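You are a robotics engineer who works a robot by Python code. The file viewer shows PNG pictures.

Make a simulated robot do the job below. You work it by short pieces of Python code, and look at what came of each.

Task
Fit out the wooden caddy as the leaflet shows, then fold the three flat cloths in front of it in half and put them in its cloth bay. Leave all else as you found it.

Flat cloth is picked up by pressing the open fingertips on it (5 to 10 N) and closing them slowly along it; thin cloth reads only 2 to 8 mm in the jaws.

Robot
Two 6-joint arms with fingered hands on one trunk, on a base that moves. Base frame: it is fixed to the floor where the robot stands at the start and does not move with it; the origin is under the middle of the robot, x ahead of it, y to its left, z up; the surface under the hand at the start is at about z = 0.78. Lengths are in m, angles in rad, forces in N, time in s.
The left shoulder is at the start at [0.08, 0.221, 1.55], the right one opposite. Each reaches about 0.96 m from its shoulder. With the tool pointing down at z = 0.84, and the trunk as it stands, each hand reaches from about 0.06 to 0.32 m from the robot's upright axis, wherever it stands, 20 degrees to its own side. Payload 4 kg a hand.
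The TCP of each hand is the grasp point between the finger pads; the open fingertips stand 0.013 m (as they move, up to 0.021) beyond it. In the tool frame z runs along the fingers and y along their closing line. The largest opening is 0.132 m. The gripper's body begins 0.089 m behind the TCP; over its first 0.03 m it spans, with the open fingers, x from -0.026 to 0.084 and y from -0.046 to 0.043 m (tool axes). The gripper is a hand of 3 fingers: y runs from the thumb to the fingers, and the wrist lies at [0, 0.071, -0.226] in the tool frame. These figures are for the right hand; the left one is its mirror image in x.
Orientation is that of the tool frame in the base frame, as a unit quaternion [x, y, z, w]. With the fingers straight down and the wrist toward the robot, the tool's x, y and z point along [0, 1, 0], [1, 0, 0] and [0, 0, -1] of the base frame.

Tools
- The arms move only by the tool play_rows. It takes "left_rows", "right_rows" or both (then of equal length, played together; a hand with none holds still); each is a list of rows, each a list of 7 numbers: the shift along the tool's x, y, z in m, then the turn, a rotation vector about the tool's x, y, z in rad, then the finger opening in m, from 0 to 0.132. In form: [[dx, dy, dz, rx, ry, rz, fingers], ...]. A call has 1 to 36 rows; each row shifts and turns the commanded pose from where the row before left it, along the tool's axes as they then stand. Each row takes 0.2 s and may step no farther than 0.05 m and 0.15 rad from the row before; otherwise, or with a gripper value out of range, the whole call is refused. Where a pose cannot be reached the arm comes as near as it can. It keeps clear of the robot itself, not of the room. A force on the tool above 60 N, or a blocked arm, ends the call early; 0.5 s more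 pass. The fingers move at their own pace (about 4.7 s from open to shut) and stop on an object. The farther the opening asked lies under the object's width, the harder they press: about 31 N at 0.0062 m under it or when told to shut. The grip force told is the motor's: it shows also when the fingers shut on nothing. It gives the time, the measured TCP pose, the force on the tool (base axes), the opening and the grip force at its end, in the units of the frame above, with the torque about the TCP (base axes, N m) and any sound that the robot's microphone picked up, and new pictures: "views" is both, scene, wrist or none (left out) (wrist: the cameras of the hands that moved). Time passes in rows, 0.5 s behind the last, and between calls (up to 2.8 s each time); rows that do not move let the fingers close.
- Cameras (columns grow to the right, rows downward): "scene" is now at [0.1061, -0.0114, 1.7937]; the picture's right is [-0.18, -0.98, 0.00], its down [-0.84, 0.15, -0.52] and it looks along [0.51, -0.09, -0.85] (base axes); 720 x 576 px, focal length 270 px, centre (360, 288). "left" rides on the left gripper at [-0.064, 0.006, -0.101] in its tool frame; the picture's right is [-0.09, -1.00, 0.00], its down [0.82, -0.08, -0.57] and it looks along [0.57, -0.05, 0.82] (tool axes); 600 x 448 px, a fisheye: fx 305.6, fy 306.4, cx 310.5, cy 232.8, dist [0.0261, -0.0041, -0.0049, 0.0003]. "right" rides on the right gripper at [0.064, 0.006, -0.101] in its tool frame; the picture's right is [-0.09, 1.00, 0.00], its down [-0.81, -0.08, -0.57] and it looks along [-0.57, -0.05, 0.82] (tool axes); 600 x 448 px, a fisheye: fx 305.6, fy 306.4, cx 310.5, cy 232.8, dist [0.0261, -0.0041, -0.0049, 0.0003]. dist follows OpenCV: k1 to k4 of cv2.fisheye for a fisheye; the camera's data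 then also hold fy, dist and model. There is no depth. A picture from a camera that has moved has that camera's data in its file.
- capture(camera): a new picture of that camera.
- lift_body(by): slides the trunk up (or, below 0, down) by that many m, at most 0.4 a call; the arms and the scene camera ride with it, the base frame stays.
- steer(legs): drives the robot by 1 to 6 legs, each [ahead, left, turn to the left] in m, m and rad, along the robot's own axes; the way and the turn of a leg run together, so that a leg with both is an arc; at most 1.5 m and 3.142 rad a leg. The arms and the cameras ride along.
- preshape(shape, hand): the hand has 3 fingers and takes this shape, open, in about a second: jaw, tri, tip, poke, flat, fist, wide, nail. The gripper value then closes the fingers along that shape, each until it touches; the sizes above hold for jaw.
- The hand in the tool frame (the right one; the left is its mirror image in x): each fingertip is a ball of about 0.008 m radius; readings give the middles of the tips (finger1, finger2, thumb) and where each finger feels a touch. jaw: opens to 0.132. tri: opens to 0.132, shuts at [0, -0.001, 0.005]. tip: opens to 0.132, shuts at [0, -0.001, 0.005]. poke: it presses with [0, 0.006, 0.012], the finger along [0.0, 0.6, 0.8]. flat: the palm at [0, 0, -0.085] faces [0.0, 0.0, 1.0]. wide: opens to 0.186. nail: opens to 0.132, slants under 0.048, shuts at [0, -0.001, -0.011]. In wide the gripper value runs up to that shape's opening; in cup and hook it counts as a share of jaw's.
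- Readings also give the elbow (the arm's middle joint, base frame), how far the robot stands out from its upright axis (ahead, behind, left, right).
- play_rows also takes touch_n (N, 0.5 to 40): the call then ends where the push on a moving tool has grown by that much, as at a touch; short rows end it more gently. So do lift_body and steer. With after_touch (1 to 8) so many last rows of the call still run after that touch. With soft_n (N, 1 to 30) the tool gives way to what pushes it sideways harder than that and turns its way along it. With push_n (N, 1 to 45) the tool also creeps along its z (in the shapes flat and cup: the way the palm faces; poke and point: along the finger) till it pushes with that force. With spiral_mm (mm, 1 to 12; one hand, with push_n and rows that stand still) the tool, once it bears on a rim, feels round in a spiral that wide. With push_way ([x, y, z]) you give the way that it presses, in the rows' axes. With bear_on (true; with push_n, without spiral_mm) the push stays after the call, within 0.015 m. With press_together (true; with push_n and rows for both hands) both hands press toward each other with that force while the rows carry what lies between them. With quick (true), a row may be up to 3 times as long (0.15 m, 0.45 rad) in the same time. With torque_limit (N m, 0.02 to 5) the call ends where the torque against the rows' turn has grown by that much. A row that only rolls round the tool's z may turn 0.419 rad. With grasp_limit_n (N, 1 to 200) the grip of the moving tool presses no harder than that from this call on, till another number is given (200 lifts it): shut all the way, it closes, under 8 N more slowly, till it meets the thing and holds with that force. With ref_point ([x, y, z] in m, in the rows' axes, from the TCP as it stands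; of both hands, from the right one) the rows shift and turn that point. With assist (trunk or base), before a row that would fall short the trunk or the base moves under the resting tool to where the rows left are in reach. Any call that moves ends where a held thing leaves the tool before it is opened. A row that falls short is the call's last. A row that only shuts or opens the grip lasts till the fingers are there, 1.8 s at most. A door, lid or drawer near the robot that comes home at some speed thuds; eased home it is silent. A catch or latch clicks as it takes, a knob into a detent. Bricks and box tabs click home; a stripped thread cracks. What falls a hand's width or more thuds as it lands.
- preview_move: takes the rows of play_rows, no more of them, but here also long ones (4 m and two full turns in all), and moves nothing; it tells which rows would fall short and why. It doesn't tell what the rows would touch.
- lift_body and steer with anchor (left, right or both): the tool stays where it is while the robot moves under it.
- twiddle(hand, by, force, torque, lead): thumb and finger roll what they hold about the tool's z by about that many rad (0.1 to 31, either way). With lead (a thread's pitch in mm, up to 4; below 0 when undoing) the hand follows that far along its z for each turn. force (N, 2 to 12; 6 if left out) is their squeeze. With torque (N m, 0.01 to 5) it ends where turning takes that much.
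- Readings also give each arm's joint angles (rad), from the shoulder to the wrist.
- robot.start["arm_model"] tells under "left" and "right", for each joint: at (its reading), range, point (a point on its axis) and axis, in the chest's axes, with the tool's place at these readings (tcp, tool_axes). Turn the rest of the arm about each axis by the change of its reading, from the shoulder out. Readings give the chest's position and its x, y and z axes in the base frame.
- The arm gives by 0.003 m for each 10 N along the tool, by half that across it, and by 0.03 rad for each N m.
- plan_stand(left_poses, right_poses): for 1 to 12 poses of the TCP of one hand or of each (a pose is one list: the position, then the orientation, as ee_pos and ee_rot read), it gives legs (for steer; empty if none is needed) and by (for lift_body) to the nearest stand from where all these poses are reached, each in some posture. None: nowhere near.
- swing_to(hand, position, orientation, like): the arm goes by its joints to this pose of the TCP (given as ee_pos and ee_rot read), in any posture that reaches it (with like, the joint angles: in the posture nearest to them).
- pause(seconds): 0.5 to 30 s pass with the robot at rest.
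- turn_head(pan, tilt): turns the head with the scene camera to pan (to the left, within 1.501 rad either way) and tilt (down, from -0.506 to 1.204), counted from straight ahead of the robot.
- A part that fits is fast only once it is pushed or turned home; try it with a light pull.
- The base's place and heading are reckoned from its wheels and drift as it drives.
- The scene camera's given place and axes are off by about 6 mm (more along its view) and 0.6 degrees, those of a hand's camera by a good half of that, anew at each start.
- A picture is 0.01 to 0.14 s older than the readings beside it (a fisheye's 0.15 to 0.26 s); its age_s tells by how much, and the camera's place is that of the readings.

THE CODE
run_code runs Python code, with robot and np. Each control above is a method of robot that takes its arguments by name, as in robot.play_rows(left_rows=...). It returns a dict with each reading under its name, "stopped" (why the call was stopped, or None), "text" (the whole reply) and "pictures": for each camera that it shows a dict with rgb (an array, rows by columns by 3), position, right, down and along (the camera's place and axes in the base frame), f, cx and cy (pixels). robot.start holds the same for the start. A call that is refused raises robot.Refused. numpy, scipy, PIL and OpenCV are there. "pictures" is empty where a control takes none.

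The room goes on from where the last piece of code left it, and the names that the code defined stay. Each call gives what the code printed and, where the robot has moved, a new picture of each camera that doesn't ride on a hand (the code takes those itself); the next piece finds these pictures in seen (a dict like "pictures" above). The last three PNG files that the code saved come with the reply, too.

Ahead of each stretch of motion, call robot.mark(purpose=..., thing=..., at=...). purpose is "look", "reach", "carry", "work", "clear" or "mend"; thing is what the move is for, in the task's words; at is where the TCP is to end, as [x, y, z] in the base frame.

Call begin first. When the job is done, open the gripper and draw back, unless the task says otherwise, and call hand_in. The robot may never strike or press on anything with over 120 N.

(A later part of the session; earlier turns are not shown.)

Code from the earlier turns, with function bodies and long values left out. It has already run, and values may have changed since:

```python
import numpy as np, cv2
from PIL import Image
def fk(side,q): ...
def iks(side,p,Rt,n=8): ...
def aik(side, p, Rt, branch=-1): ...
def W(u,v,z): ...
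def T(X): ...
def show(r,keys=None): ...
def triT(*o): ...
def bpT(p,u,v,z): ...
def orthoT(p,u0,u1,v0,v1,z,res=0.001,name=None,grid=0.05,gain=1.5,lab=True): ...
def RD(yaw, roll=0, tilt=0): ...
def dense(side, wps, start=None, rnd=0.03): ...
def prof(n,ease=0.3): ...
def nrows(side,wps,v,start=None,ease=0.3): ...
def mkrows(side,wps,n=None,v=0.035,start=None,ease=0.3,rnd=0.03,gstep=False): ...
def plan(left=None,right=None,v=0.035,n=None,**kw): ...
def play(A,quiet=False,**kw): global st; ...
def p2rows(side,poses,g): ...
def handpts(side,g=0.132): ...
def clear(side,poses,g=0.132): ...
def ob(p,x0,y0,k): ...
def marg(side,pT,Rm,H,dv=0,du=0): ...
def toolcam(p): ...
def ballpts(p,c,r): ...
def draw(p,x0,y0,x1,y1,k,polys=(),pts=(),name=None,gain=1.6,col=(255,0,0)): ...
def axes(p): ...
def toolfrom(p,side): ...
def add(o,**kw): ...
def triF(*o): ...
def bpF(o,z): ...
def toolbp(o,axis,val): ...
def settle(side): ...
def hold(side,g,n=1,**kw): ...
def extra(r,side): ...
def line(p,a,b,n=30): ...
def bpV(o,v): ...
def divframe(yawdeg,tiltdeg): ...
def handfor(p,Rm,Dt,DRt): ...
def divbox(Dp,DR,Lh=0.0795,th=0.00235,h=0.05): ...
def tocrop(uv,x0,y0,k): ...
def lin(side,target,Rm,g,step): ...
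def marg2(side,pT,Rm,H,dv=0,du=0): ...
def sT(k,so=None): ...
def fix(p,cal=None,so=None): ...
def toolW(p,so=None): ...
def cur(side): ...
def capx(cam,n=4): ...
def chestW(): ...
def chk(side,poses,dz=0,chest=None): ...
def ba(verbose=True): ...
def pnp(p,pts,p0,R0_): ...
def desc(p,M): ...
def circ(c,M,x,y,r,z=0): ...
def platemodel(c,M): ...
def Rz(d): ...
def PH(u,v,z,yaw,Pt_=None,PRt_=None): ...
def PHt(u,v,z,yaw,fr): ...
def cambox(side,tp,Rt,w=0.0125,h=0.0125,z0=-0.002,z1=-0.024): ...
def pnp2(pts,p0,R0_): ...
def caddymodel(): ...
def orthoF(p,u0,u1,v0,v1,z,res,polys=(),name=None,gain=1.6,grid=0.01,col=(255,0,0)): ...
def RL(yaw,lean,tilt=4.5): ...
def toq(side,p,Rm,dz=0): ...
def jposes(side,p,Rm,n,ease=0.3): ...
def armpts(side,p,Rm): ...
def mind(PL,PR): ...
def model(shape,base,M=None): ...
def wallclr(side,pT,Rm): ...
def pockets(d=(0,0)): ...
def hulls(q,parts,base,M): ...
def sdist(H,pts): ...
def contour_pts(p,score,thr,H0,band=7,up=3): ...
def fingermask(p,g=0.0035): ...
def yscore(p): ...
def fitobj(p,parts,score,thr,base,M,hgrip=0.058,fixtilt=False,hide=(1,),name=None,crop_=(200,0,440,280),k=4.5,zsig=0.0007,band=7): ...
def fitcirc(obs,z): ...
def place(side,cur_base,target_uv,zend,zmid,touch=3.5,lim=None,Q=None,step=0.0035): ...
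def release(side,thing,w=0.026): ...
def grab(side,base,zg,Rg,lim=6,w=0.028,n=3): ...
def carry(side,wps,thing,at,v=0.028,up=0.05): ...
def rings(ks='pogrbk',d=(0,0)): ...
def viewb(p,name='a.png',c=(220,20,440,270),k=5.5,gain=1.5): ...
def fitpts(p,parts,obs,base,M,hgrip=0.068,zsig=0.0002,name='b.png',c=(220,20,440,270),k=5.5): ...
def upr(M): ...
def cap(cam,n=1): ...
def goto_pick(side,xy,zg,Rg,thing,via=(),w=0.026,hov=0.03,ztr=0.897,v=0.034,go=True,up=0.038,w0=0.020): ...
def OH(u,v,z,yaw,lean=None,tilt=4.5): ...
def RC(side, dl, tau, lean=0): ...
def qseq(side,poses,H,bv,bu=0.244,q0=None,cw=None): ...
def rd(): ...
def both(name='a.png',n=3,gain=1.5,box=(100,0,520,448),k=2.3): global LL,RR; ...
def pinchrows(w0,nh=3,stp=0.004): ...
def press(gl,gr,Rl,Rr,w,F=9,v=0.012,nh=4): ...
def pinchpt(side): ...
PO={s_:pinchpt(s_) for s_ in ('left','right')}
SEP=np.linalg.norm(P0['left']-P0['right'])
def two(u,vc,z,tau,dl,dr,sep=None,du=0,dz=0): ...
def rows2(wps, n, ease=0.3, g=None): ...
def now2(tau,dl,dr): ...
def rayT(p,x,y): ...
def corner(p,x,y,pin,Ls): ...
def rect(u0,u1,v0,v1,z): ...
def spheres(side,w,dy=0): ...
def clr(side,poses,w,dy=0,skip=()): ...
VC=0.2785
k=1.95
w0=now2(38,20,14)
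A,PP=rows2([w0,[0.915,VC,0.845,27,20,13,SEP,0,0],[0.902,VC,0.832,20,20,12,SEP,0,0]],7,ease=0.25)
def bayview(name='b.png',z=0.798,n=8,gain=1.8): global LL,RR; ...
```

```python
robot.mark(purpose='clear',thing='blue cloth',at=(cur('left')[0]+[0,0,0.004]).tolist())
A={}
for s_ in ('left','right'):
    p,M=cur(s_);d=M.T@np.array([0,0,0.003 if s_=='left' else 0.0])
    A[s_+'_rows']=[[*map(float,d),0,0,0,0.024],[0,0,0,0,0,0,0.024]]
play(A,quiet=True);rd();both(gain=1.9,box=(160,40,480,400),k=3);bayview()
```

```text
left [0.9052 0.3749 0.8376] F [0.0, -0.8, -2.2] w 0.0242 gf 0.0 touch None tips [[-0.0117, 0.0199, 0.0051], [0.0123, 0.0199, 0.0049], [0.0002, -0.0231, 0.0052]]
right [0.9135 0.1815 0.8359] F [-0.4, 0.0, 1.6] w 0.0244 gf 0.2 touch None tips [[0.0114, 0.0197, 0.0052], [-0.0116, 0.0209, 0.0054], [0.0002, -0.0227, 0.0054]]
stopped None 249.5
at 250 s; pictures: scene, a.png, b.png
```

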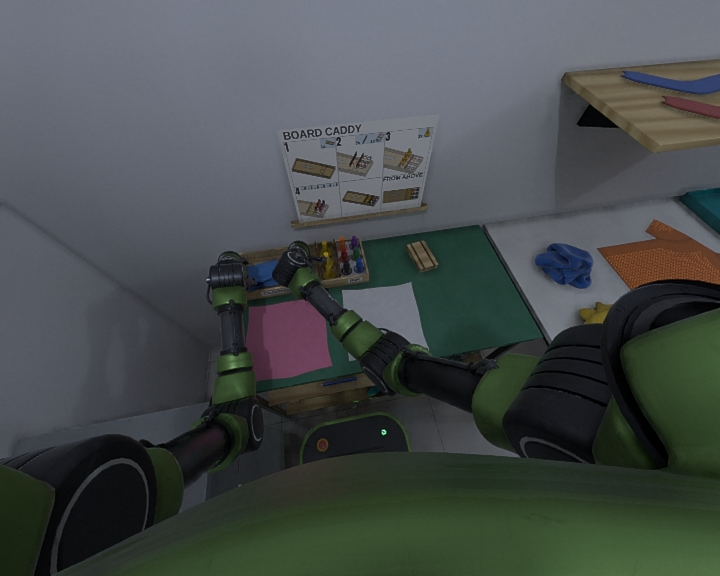

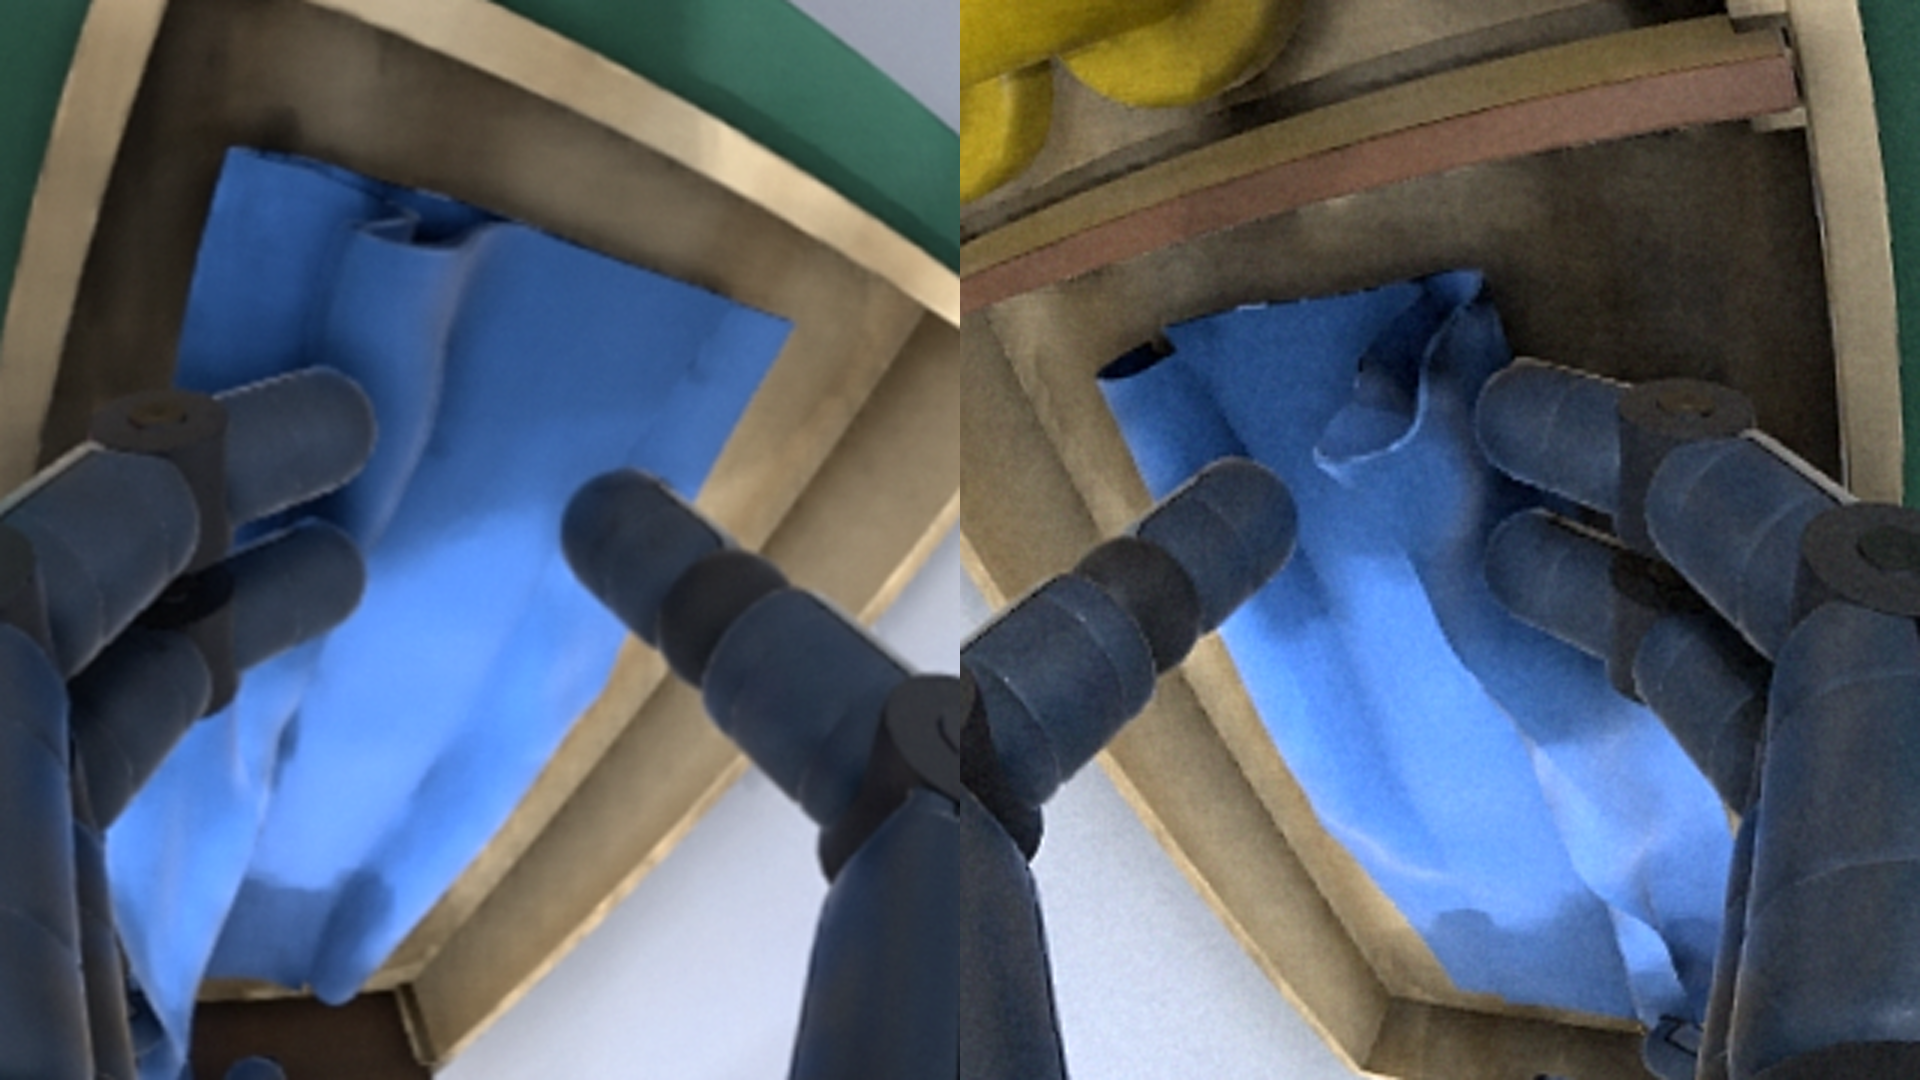

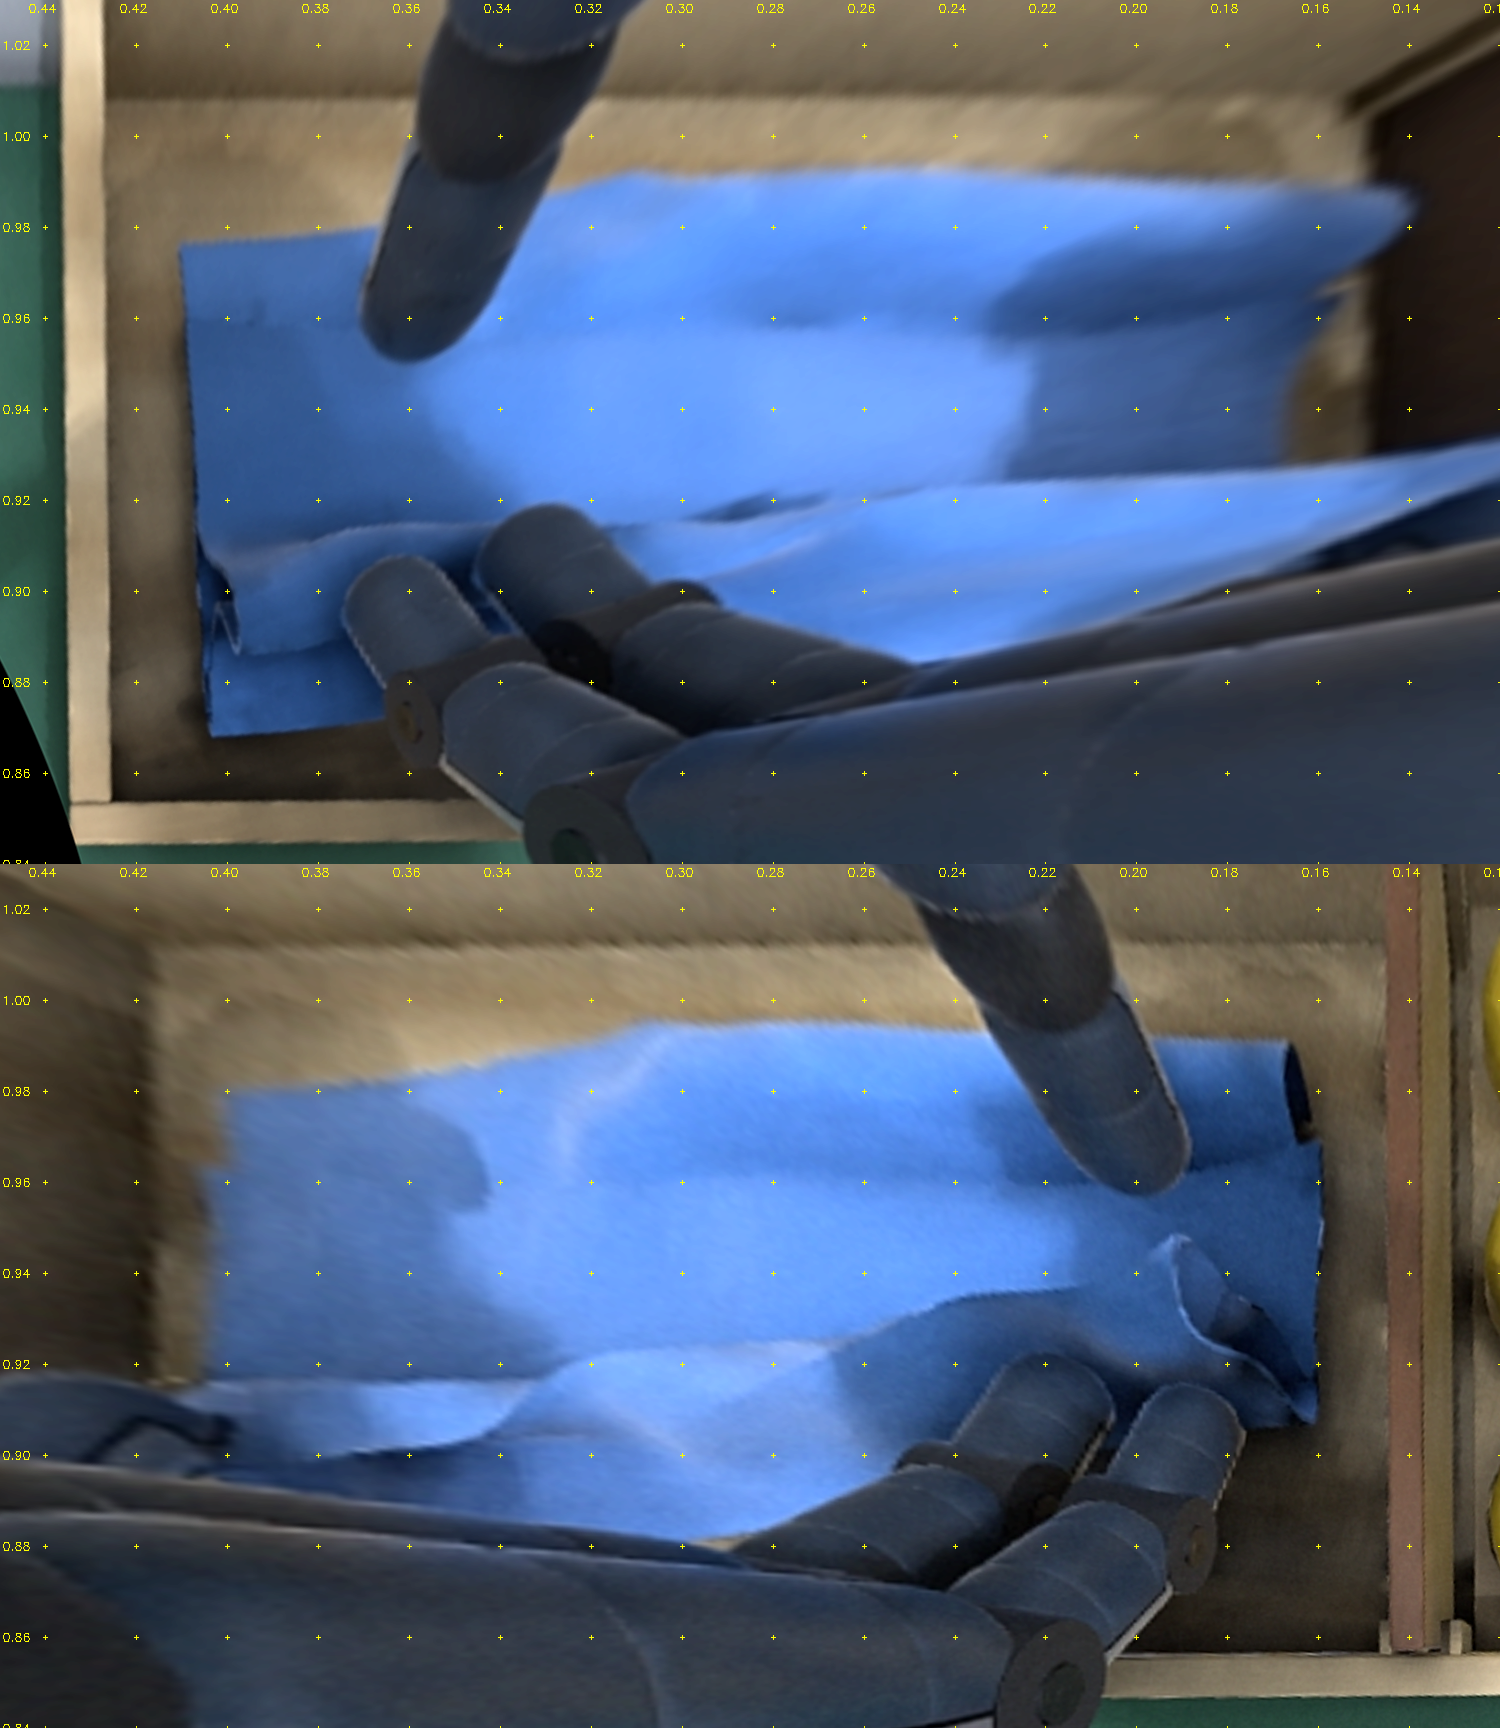

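```python
TIPO=np.array([0,0.006,0.005])
def tp_(side,u,v,z,tau,d,g=0.0,off=TIPO):
    M=RC(side,d,tau);return (W(u,v,z)-M@off,M,g)
tl,Ml=cur('left');tr,Mr=cur('right')
WL=[(tl+W(0.003,0,0.024),Ml,0.024),tp_('left',0.936,0.372,0.855,10,22),tp_('left',0.936,0.372,0.807,6,22)]
WR=[(tr+W(0.003,0,0.028),Mr,0.024),tp_('right',0.952,0.192,0.858,10,8),tp_('right',0.949,0.192,0.807,6,6)]
A,PP=plan(left=WL,right=WR,n=13,rnd=0.015)
for s_ in PP:
    for i,r_ in enumerate(A[s_+'_rows']): r_[6]=0.024 if i<3 else 0.0
    print(clr(s_,PP[s_][:5],0.024),clr(s_,PP[s_][5:],0.0));print(np.array([T(p+M@TIPO) for p,M in PP[s_]]).round(3).tolist())
print(mind(PP['left'],PP['right']).min())
for s_,u,v,d in (('left',0.958,0.372,22),('right',0.982,0.192,6)):
    for tau in (6,12,18):
        x=tp_(s_,u,v,0.803,tau,d);print(s_,tau,clr(s_,[x[:2]],0.0,skip=('floor','table')),chk(s_,[x[:2]])[0])
```

```text
left rows 13 min margin 0.26 at 2 end 0.29 [ 0.04  0.42  0.    1.28 -0.27 -0.94 -2.71]
right rows 13 min margin 0.49 at 12 end 0.49 [-0.52  0.76  0.    0.7  -0.6  -0.85 -2.24]
[('front', (0.0073, 0)), ('floor', (0.0262, 0)), ('left', (0.0379, 0))] [('floor', (0.0042, 7)), ('table', (0.0167, 7)), ('left', (0.0323, 7))]
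[[0.902, 0.373, 0.834], [0.903, 0.373, 0.841], [0.905, 0.373, 0.849], [0.909, 0.373, 0.855], [0.917, 0.373, 0.855], [0.924, 0.372, 0.855], [0.931, 0.372, 0.854], [0.935, 0.372, 0.848], [0.936, 0.372, 0.838], [0.936, 0.372, 0.826], [0.936, 0.372, 0.817], [0.936, 0.372, 0.81], [0.936, 0.372, 0.807]]
[('front', (0.0111, 0)), ('floor', (0.0248, 0)), ('div', (0.0251, 1))] [('floor', (0.0046, 7)), ('ledge', (0.0117, 2)), ('table', (0.0171, 7))]
[[0.91, 0.183, 0.833], [0.911, 0.183, 0.84], [0.912, 0.183, 0.849], [0.918, 0.184, 0.856], [0.927, 0.186, 0.857], [0.936, 0.188, 0.858], [0.945, 0.19, 0.857], [0.95, 0.192, 0.851], [0.951, 0.192, 0.84], [0.95, 0.192, 0.828], [0.95, 0.192, 0.817], [0.949, 0.192, 0.811], [0.949, 0.192, 0.807]]
0.15
left 6 [('back', (0.0159, 0)), ('wall', (0.0279, 0)), ('left', (0.0306, 0))] [0.31]
left 12 [('back', (0.0214, 0)), ('left', (0.032, 0)), ('wall', (0.034, 0))] [0.34]
left 18 [('back', (0.0264, 0)), ('left', (0.0324, 0)), ('front', (0.0401, 0))] [0.39]
right 6 [('ledge', (-0.0092, 0)), ('back', (-0.0055, 0)), ('wall', (0.0004, 0))] [-1]
right 12 [('back', (-0.0018, 0)), ('ledge', (0.0036, 0)), ('wall', (0.0066, 0))] [0.28]
right 18 [('back', (0.0019, 0)), ('wall', (0.0133, 0)), ('ledge', (0.0164, 0))] [0.44]
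at 250 s; pictures: none, as the robot has not moved
```

```python
def th_(side,u,v,z,tau,d,w): return tp_(side,u,v,z,tau,d,w,np.array([0,-(w/2+0.009),0.0045]))
print(T(tr+Mr@np.array([0,-0.0227,0.005])))
WR=[th_('right',0.945,0.183,0.832,0,8,0.036),th_('right',0.925,0.186,0.825,-12,6,0.04),th_('right',0.888,0.188,0.823,-22,6,0.04)]
WL=[(tl+W(0.003,0,0.020),Ml,0.024),tp_('left',0.930,0.372,0.85,12,22),tp_('left',0.932,0.372,0.825,10,22)]
A,PP=plan(left=WL,right=WR,n=11,rnd=0.015,ease=0.2)
for i,r_ in enumerate(A['left_rows']): r_[6]=0.024 if i<3 else 0.0
for i,r_ in enumerate(A['right_rows']): r_[6]=0.04
print(clr('left',PP['left'][:5],0.024),clr('left',PP['left'][5:],0.0));print([clr('right',[x],0.04)[0] for x in PP['right']]);print(mind(PP['left'],PP['right']).min())
print(np.array([T(p+M@[0,-0.029,0.0045]) for p,M in PP['right']]).round(3).tolist())
print(robot.preview_move(**A)['text'])
```

```text
[0.93609207 0.17687456 0.83876323]
left rows 11 min margin 0.26 at 2 end 0.29 [ 0.04  0.36  0.    1.4  -0.26 -0.93 -2.71]
right rows 11 min margin 0.5 at 9 end 0.5 [-0.51  0.82  0.    0.72 -0.22 -1.3  -2.5 ]
[('front', (0.0074, 0)), ('floor', (0.0263, 0)), ('left', (0.0379, 0))] [('floor', (0.0217, 5)), ('table', (0.0342, 5)), ('left', (0.035, 5))]
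[('front', (0.0025, 0)), ('front', (0.0057, 0)), ('front', (0.0098, 0)), ('front', (0.014, 0)), ('front', (0.0169, 0)), ('front', (0.0153, 0)), ('front', (0.0114, 0)), ('front', (0.0054, 0)), ('front', (0.0046, 0)), ('front', (0.0081, 0)), ('front', (0.0117, 0))]
0.16
[[0.942, 0.176, 0.841], [0.943, 0.178, 0.839], [0.945, 0.179, 0.837], [0.946, 0.181, 0.835], [0.946, 0.182, 0.833], [0.941, 0.184, 0.83], [0.933, 0.185, 0.828], [0.924, 0.186, 0.825], [0.908, 0.187, 0.824], [0.894, 0.188, 0.823], [0.888, 0.188, 0.823]]
every row is in reach
left fingertips at the last pose, as now bent (base frame): [[0.878, 0.461, 0.821], [0.888, 0.44, 0.823], [0.92, 0.469, 0.83]]
right fingertips at the last pose, as now bent (base frame): [[0.82, 0.258, 0.841], [0.821, 0.282, 0.84], [0.859, 0.269, 0.826]]
at 250 s; pictures: scene
```

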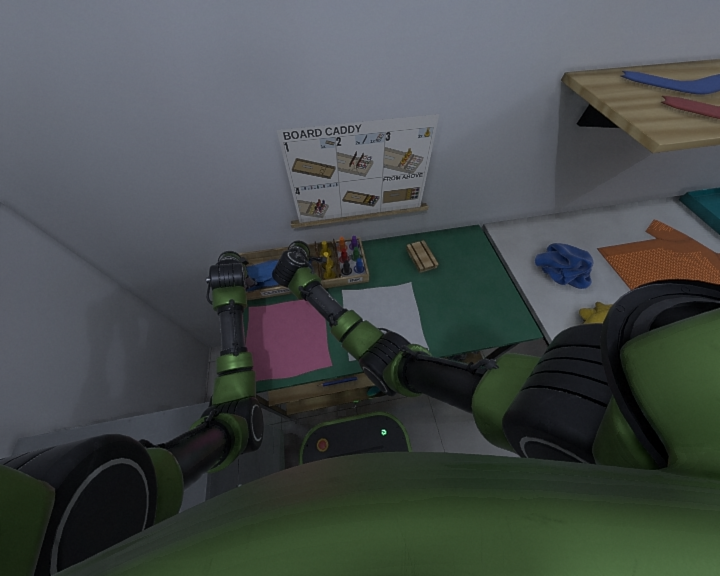

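```python
WR=[th_('right',0.945,0.183,0.832,-2,8,0.036),th_('right',0.925,0.186,0.825,-16,6,0.04),th_('right',0.888,0.188,0.823,-23,6,0.04)]
A,PP=plan(left=WL,right=WR,n=11,rnd=0.015,ease=0.2)
for i,r_ in enumerate(A['left_rows']): r_[6]=0.024 if i<3 else 0.0
for i,r_ in enumerate(A['right_rows']): r_[6]=0.024 if i<1 else 0.04
print([clr('right',[x],0.04)[0][1][0] for x in PP['right']])
robot.mark(purpose='work',thing='blue cloth',at=PP['right'][-1][0].tolist())
play(A,quiet=True);rd();both(gain=1.9,box=(160,40,480,400),k=3);bayview()
```

```text
left rows 11 min margin 0.26 at 2 end 0.29 [ 0.04  0.36  0.    1.4  -0.26 -0.93 -2.71]
right rows 11 min margin 0.44 at 8 end 0.47 [-0.5   0.84  0.    0.68 -0.21 -1.3  -2.51]
[0.0026, 0.006, 0.0103, 0.0148, 0.0178, 0.0184, 0.0157, 0.0115, 0.007, 0.0086, 0.0123]
left [0.937  0.3744 0.8308] F [0.3, -1.2, -1.0] w 0.0 gf 3.0 touch None tips [[-0.012, 0.0013, 0.0042], [0.0125, 0.0032, 0.0043], [-0.0001, -0.0034, 0.0011]]
right [0.864  0.1916 0.8381] F [1.9, 0.6, 0.0] w 0.0396 gf 0.0 touch None tips [[0.0124, 0.0283, 0.0052], [-0.0118, 0.028, 0.0048], [-0.0002, -0.0295, 0.0041]]
stopped None 252.6
at 253 s; pictures: scene, a.png, b.png
```

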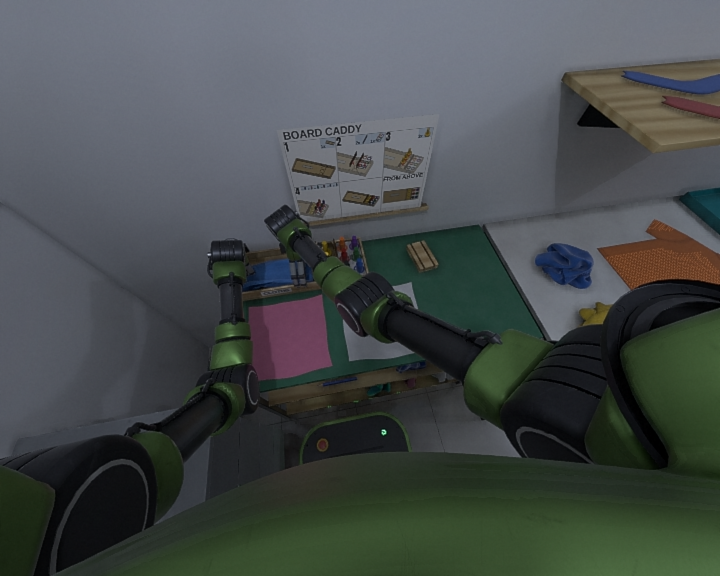

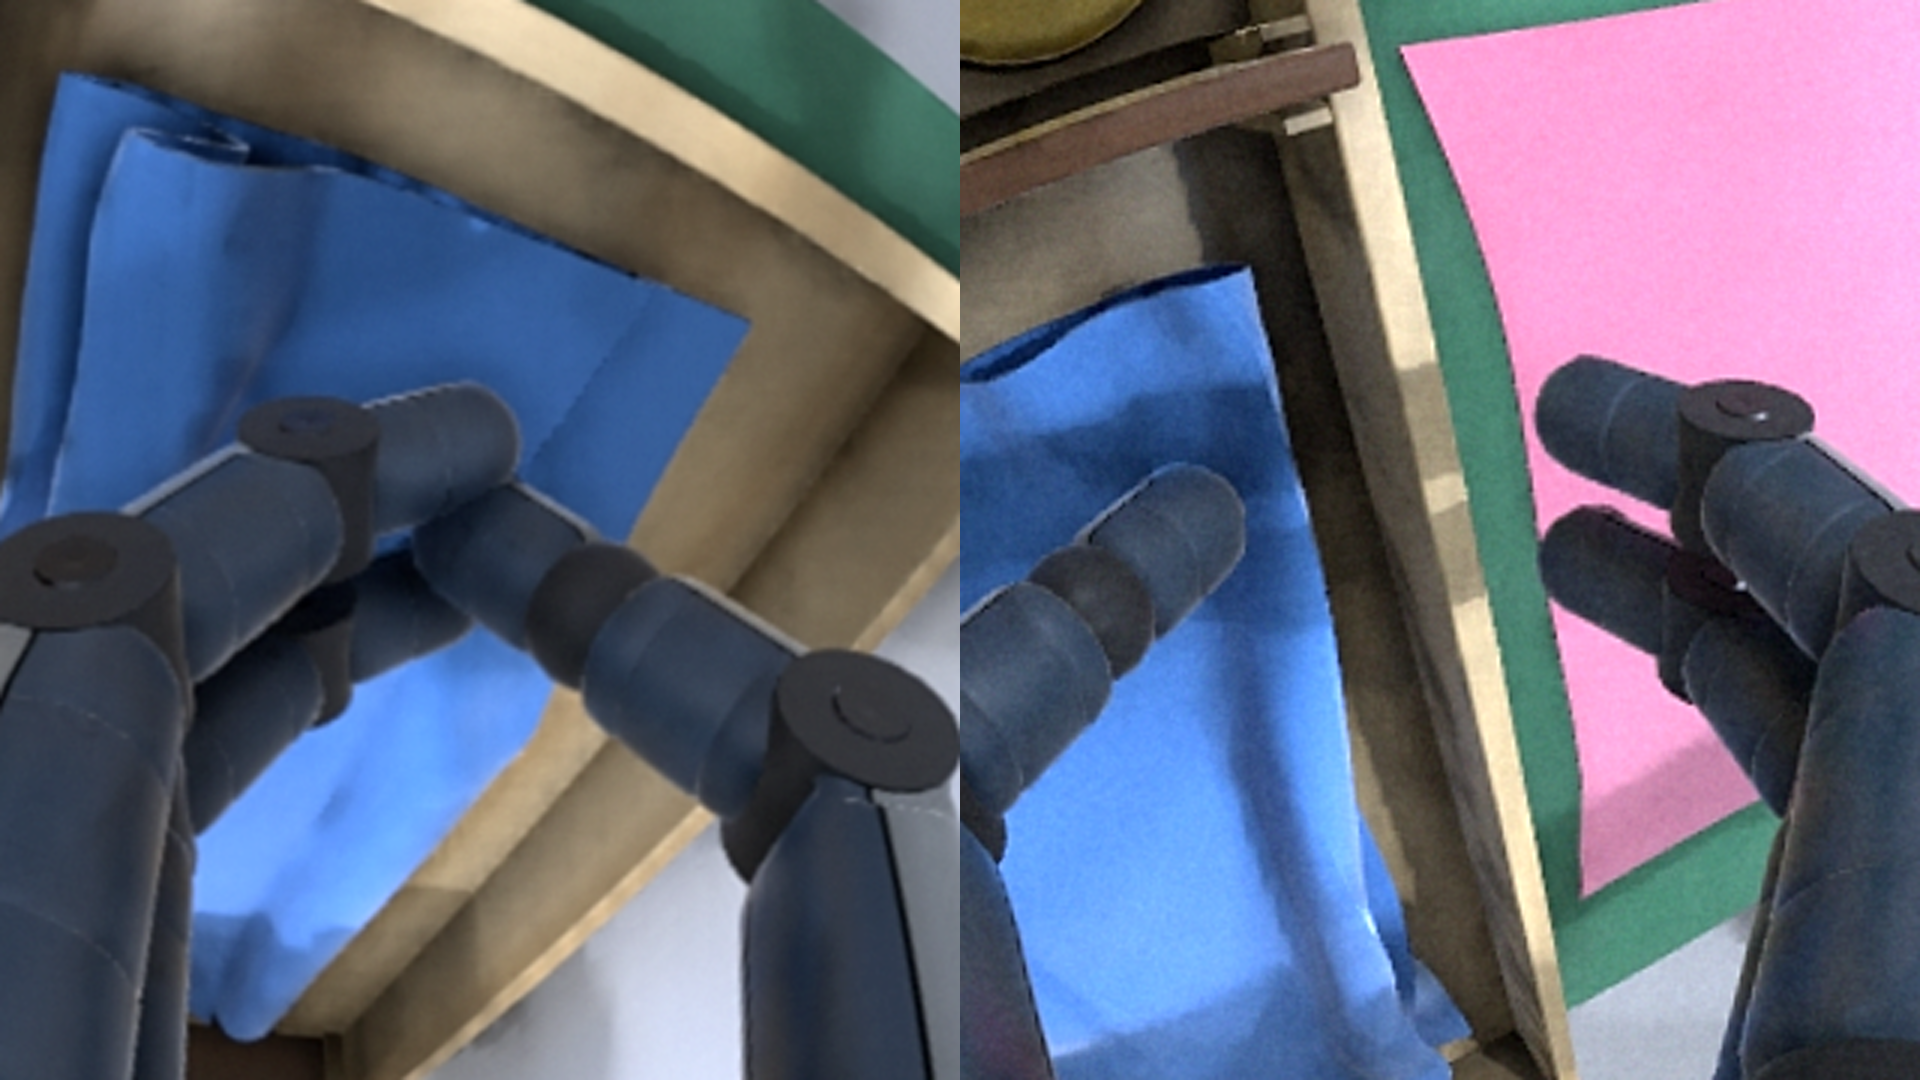

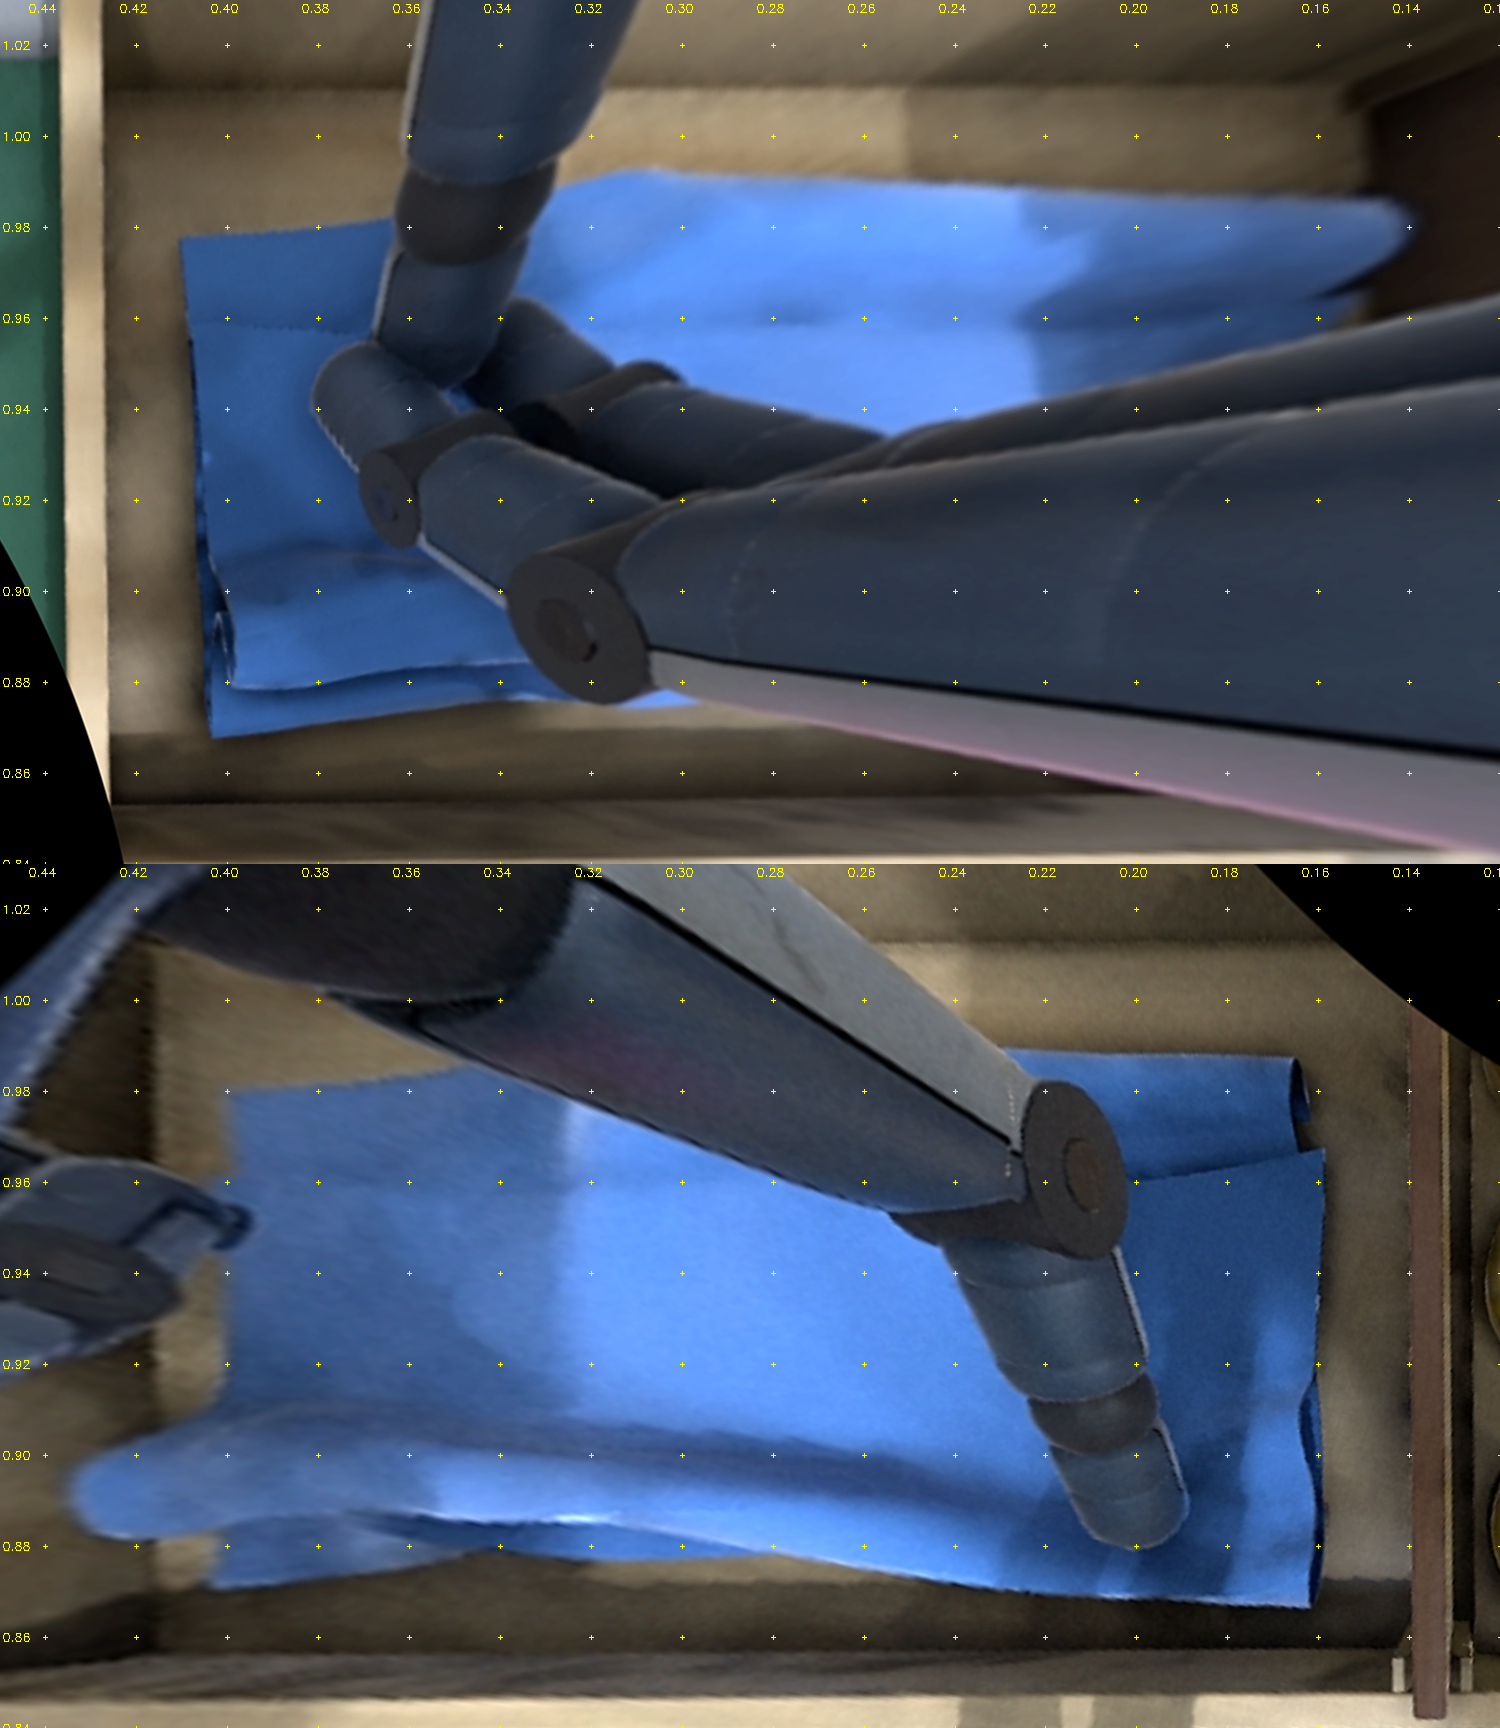

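```python
TIPO=np.array([0,0.003,0.0045])
WR=[tp_('right',0.895,0.192,0.838,-5,6,off=TIPO),tp_('right',0.924,0.195,0.825,12,6,off=TIPO),tp_('right',0.925,0.195,0.8045,14,6,off=TIPO)]
WL=[tp_('left',0.930,0.374,0.8045,10,22,off=TIPO)]
A,PP=plan(left=WL,right=WR,n=11,rnd=0.015,ease=0.25)
for s_ in PP:
    for r_ in A[s_+'_rows']: r_[6]=0.0
ws=np.clip(0.04-0.0056*np.arange(11),0,1)
print([clr('right',[x],w_,skip=('floor',))[0] for x,w_ in zip(PP['right'],ws)],mind(PP['left'],PP['right']).min())
x=tp_('right',0.952,0.195,0.802,14,6,off=TIPO);print(clr('right',[x[:2]],0.0,skip=('floor',)))
```

```text
left rows 11 min margin 0.29 at 0 end 0.3 [ 0.04  0.35  0.    1.37 -0.27 -0.88 -2.7 ]
right rows 11 min margin 0.5 at 0 end 0.78 [-0.58  0.57  0.    0.99 -0.72 -0.87 -2.16]
[('front', (0.0102, 0)), ('front', (0.0073, 0)), ('front', (0.0057, 0)), ('front', (0.0082, 0)), ('front', (0.0158, 0)), ('front', (0.0206, 0)), ('front', (0.0243, 0)), ('front', (0.0286, 0)), ('front', (0.0283, 0)), ('front', (0.0195, 0)), ('table', (0.0128, 0))] 0.15
[('table', (0.0103, 0)), ('back', (0.0275, 0)), ('pegs', (0.0303, 0))]
at 253 s; pictures: none, as the robot has not moved
```

```python
WR=[tp_('right',0.897,0.192,0.842,-7,6,off=TIPO),tp_('right',0.924,0.195,0.825,12,6,off=TIPO),tp_('right',0.925,0.195,0.8045,14,6,off=TIPO)]
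A,PP=plan(left=WL,right=WR,n=11,rnd=0.015,ease=0.25)
for s_ in PP:
    for r_ in A[s_+'_rows']: r_[6]=0.0
robot.mark(purpose='work',thing='blue cloth',at=tp_('right',0.951,0.195,0.803,14,6,off=TIPO)[0].tolist())
play(A,quiet=True);rd()
def dragrows(side,d,n,nh=2,g=0.0):
    M=cur(side)[1];x=M.T@W(*d)/n
    return [[0,0,0,0,0,0,g]]*nh+[[*map(float,x),0,0,0,g]]*n
play({'left_rows':dragrows('left',(0.023,0,0),6),'right_rows':dragrows('right',(0.026,0,0),6)},quiet=True,push_n=3,push_way=None) if False else play({'left_rows':dragrows('left',(0.023,0,0),6),'right_rows':dragrows('right',(0.026,0,0),6)},quiet=True,push_n=3)
rd();both(gain=1.9,box=(160,40,480,400),k=3);bayview()
```

```text
left rows 11 min margin 0.29 at 0 end 0.3 [ 0.04  0.35  0.    1.37 -0.27 -0.88 -2.7 ]
right rows 11 min margin 0.5 at 0 end 0.78 [-0.58  0.57  0.    0.99 -0.72 -0.87 -2.16]
left [0.9313 0.3748 0.8098] F [0.6, -0.4, 0.3] w 0.0 gf 0.1 touch None tips [[-0.0114, 0.0039, 0.0047], [0.012, 0.0035, 0.0054], [0.0006, -0.0086, 0.0028]]
right [0.9255 0.1945 0.8094] F [-0.4, -0.2, 1.2] w 0.0 gf 2.8 touch None tips [[0.0121, 0.0041, 0.0041], [-0.012, 0.0039, 0.0039], [-0.0002, -0.0027, 0.0005]]
stopped None 255.5
left [0.9556 0.375  0.8031] F [-1.4, -0.6, 1.6] w 0.0 gf 30.7 touch None tips [[-0.0115, -0.0095, 0.0002], [0.0125, -0.0089, 0.0008], [-0.0008, 0.0056, -0.0026]]
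right [0.9522 0.1938 0.8089] F [-0.6, 0.1, 0.7] w 0.0 gf 31.1 touch None tips [[0.0121, 0.0041, 0.0041], [-0.012, 0.0039, 0.0039], [-0.0002, -0.0017, -0.0008]]
stopped None 258.0
at 258 s; pictures: scene, a.png, b.png
```

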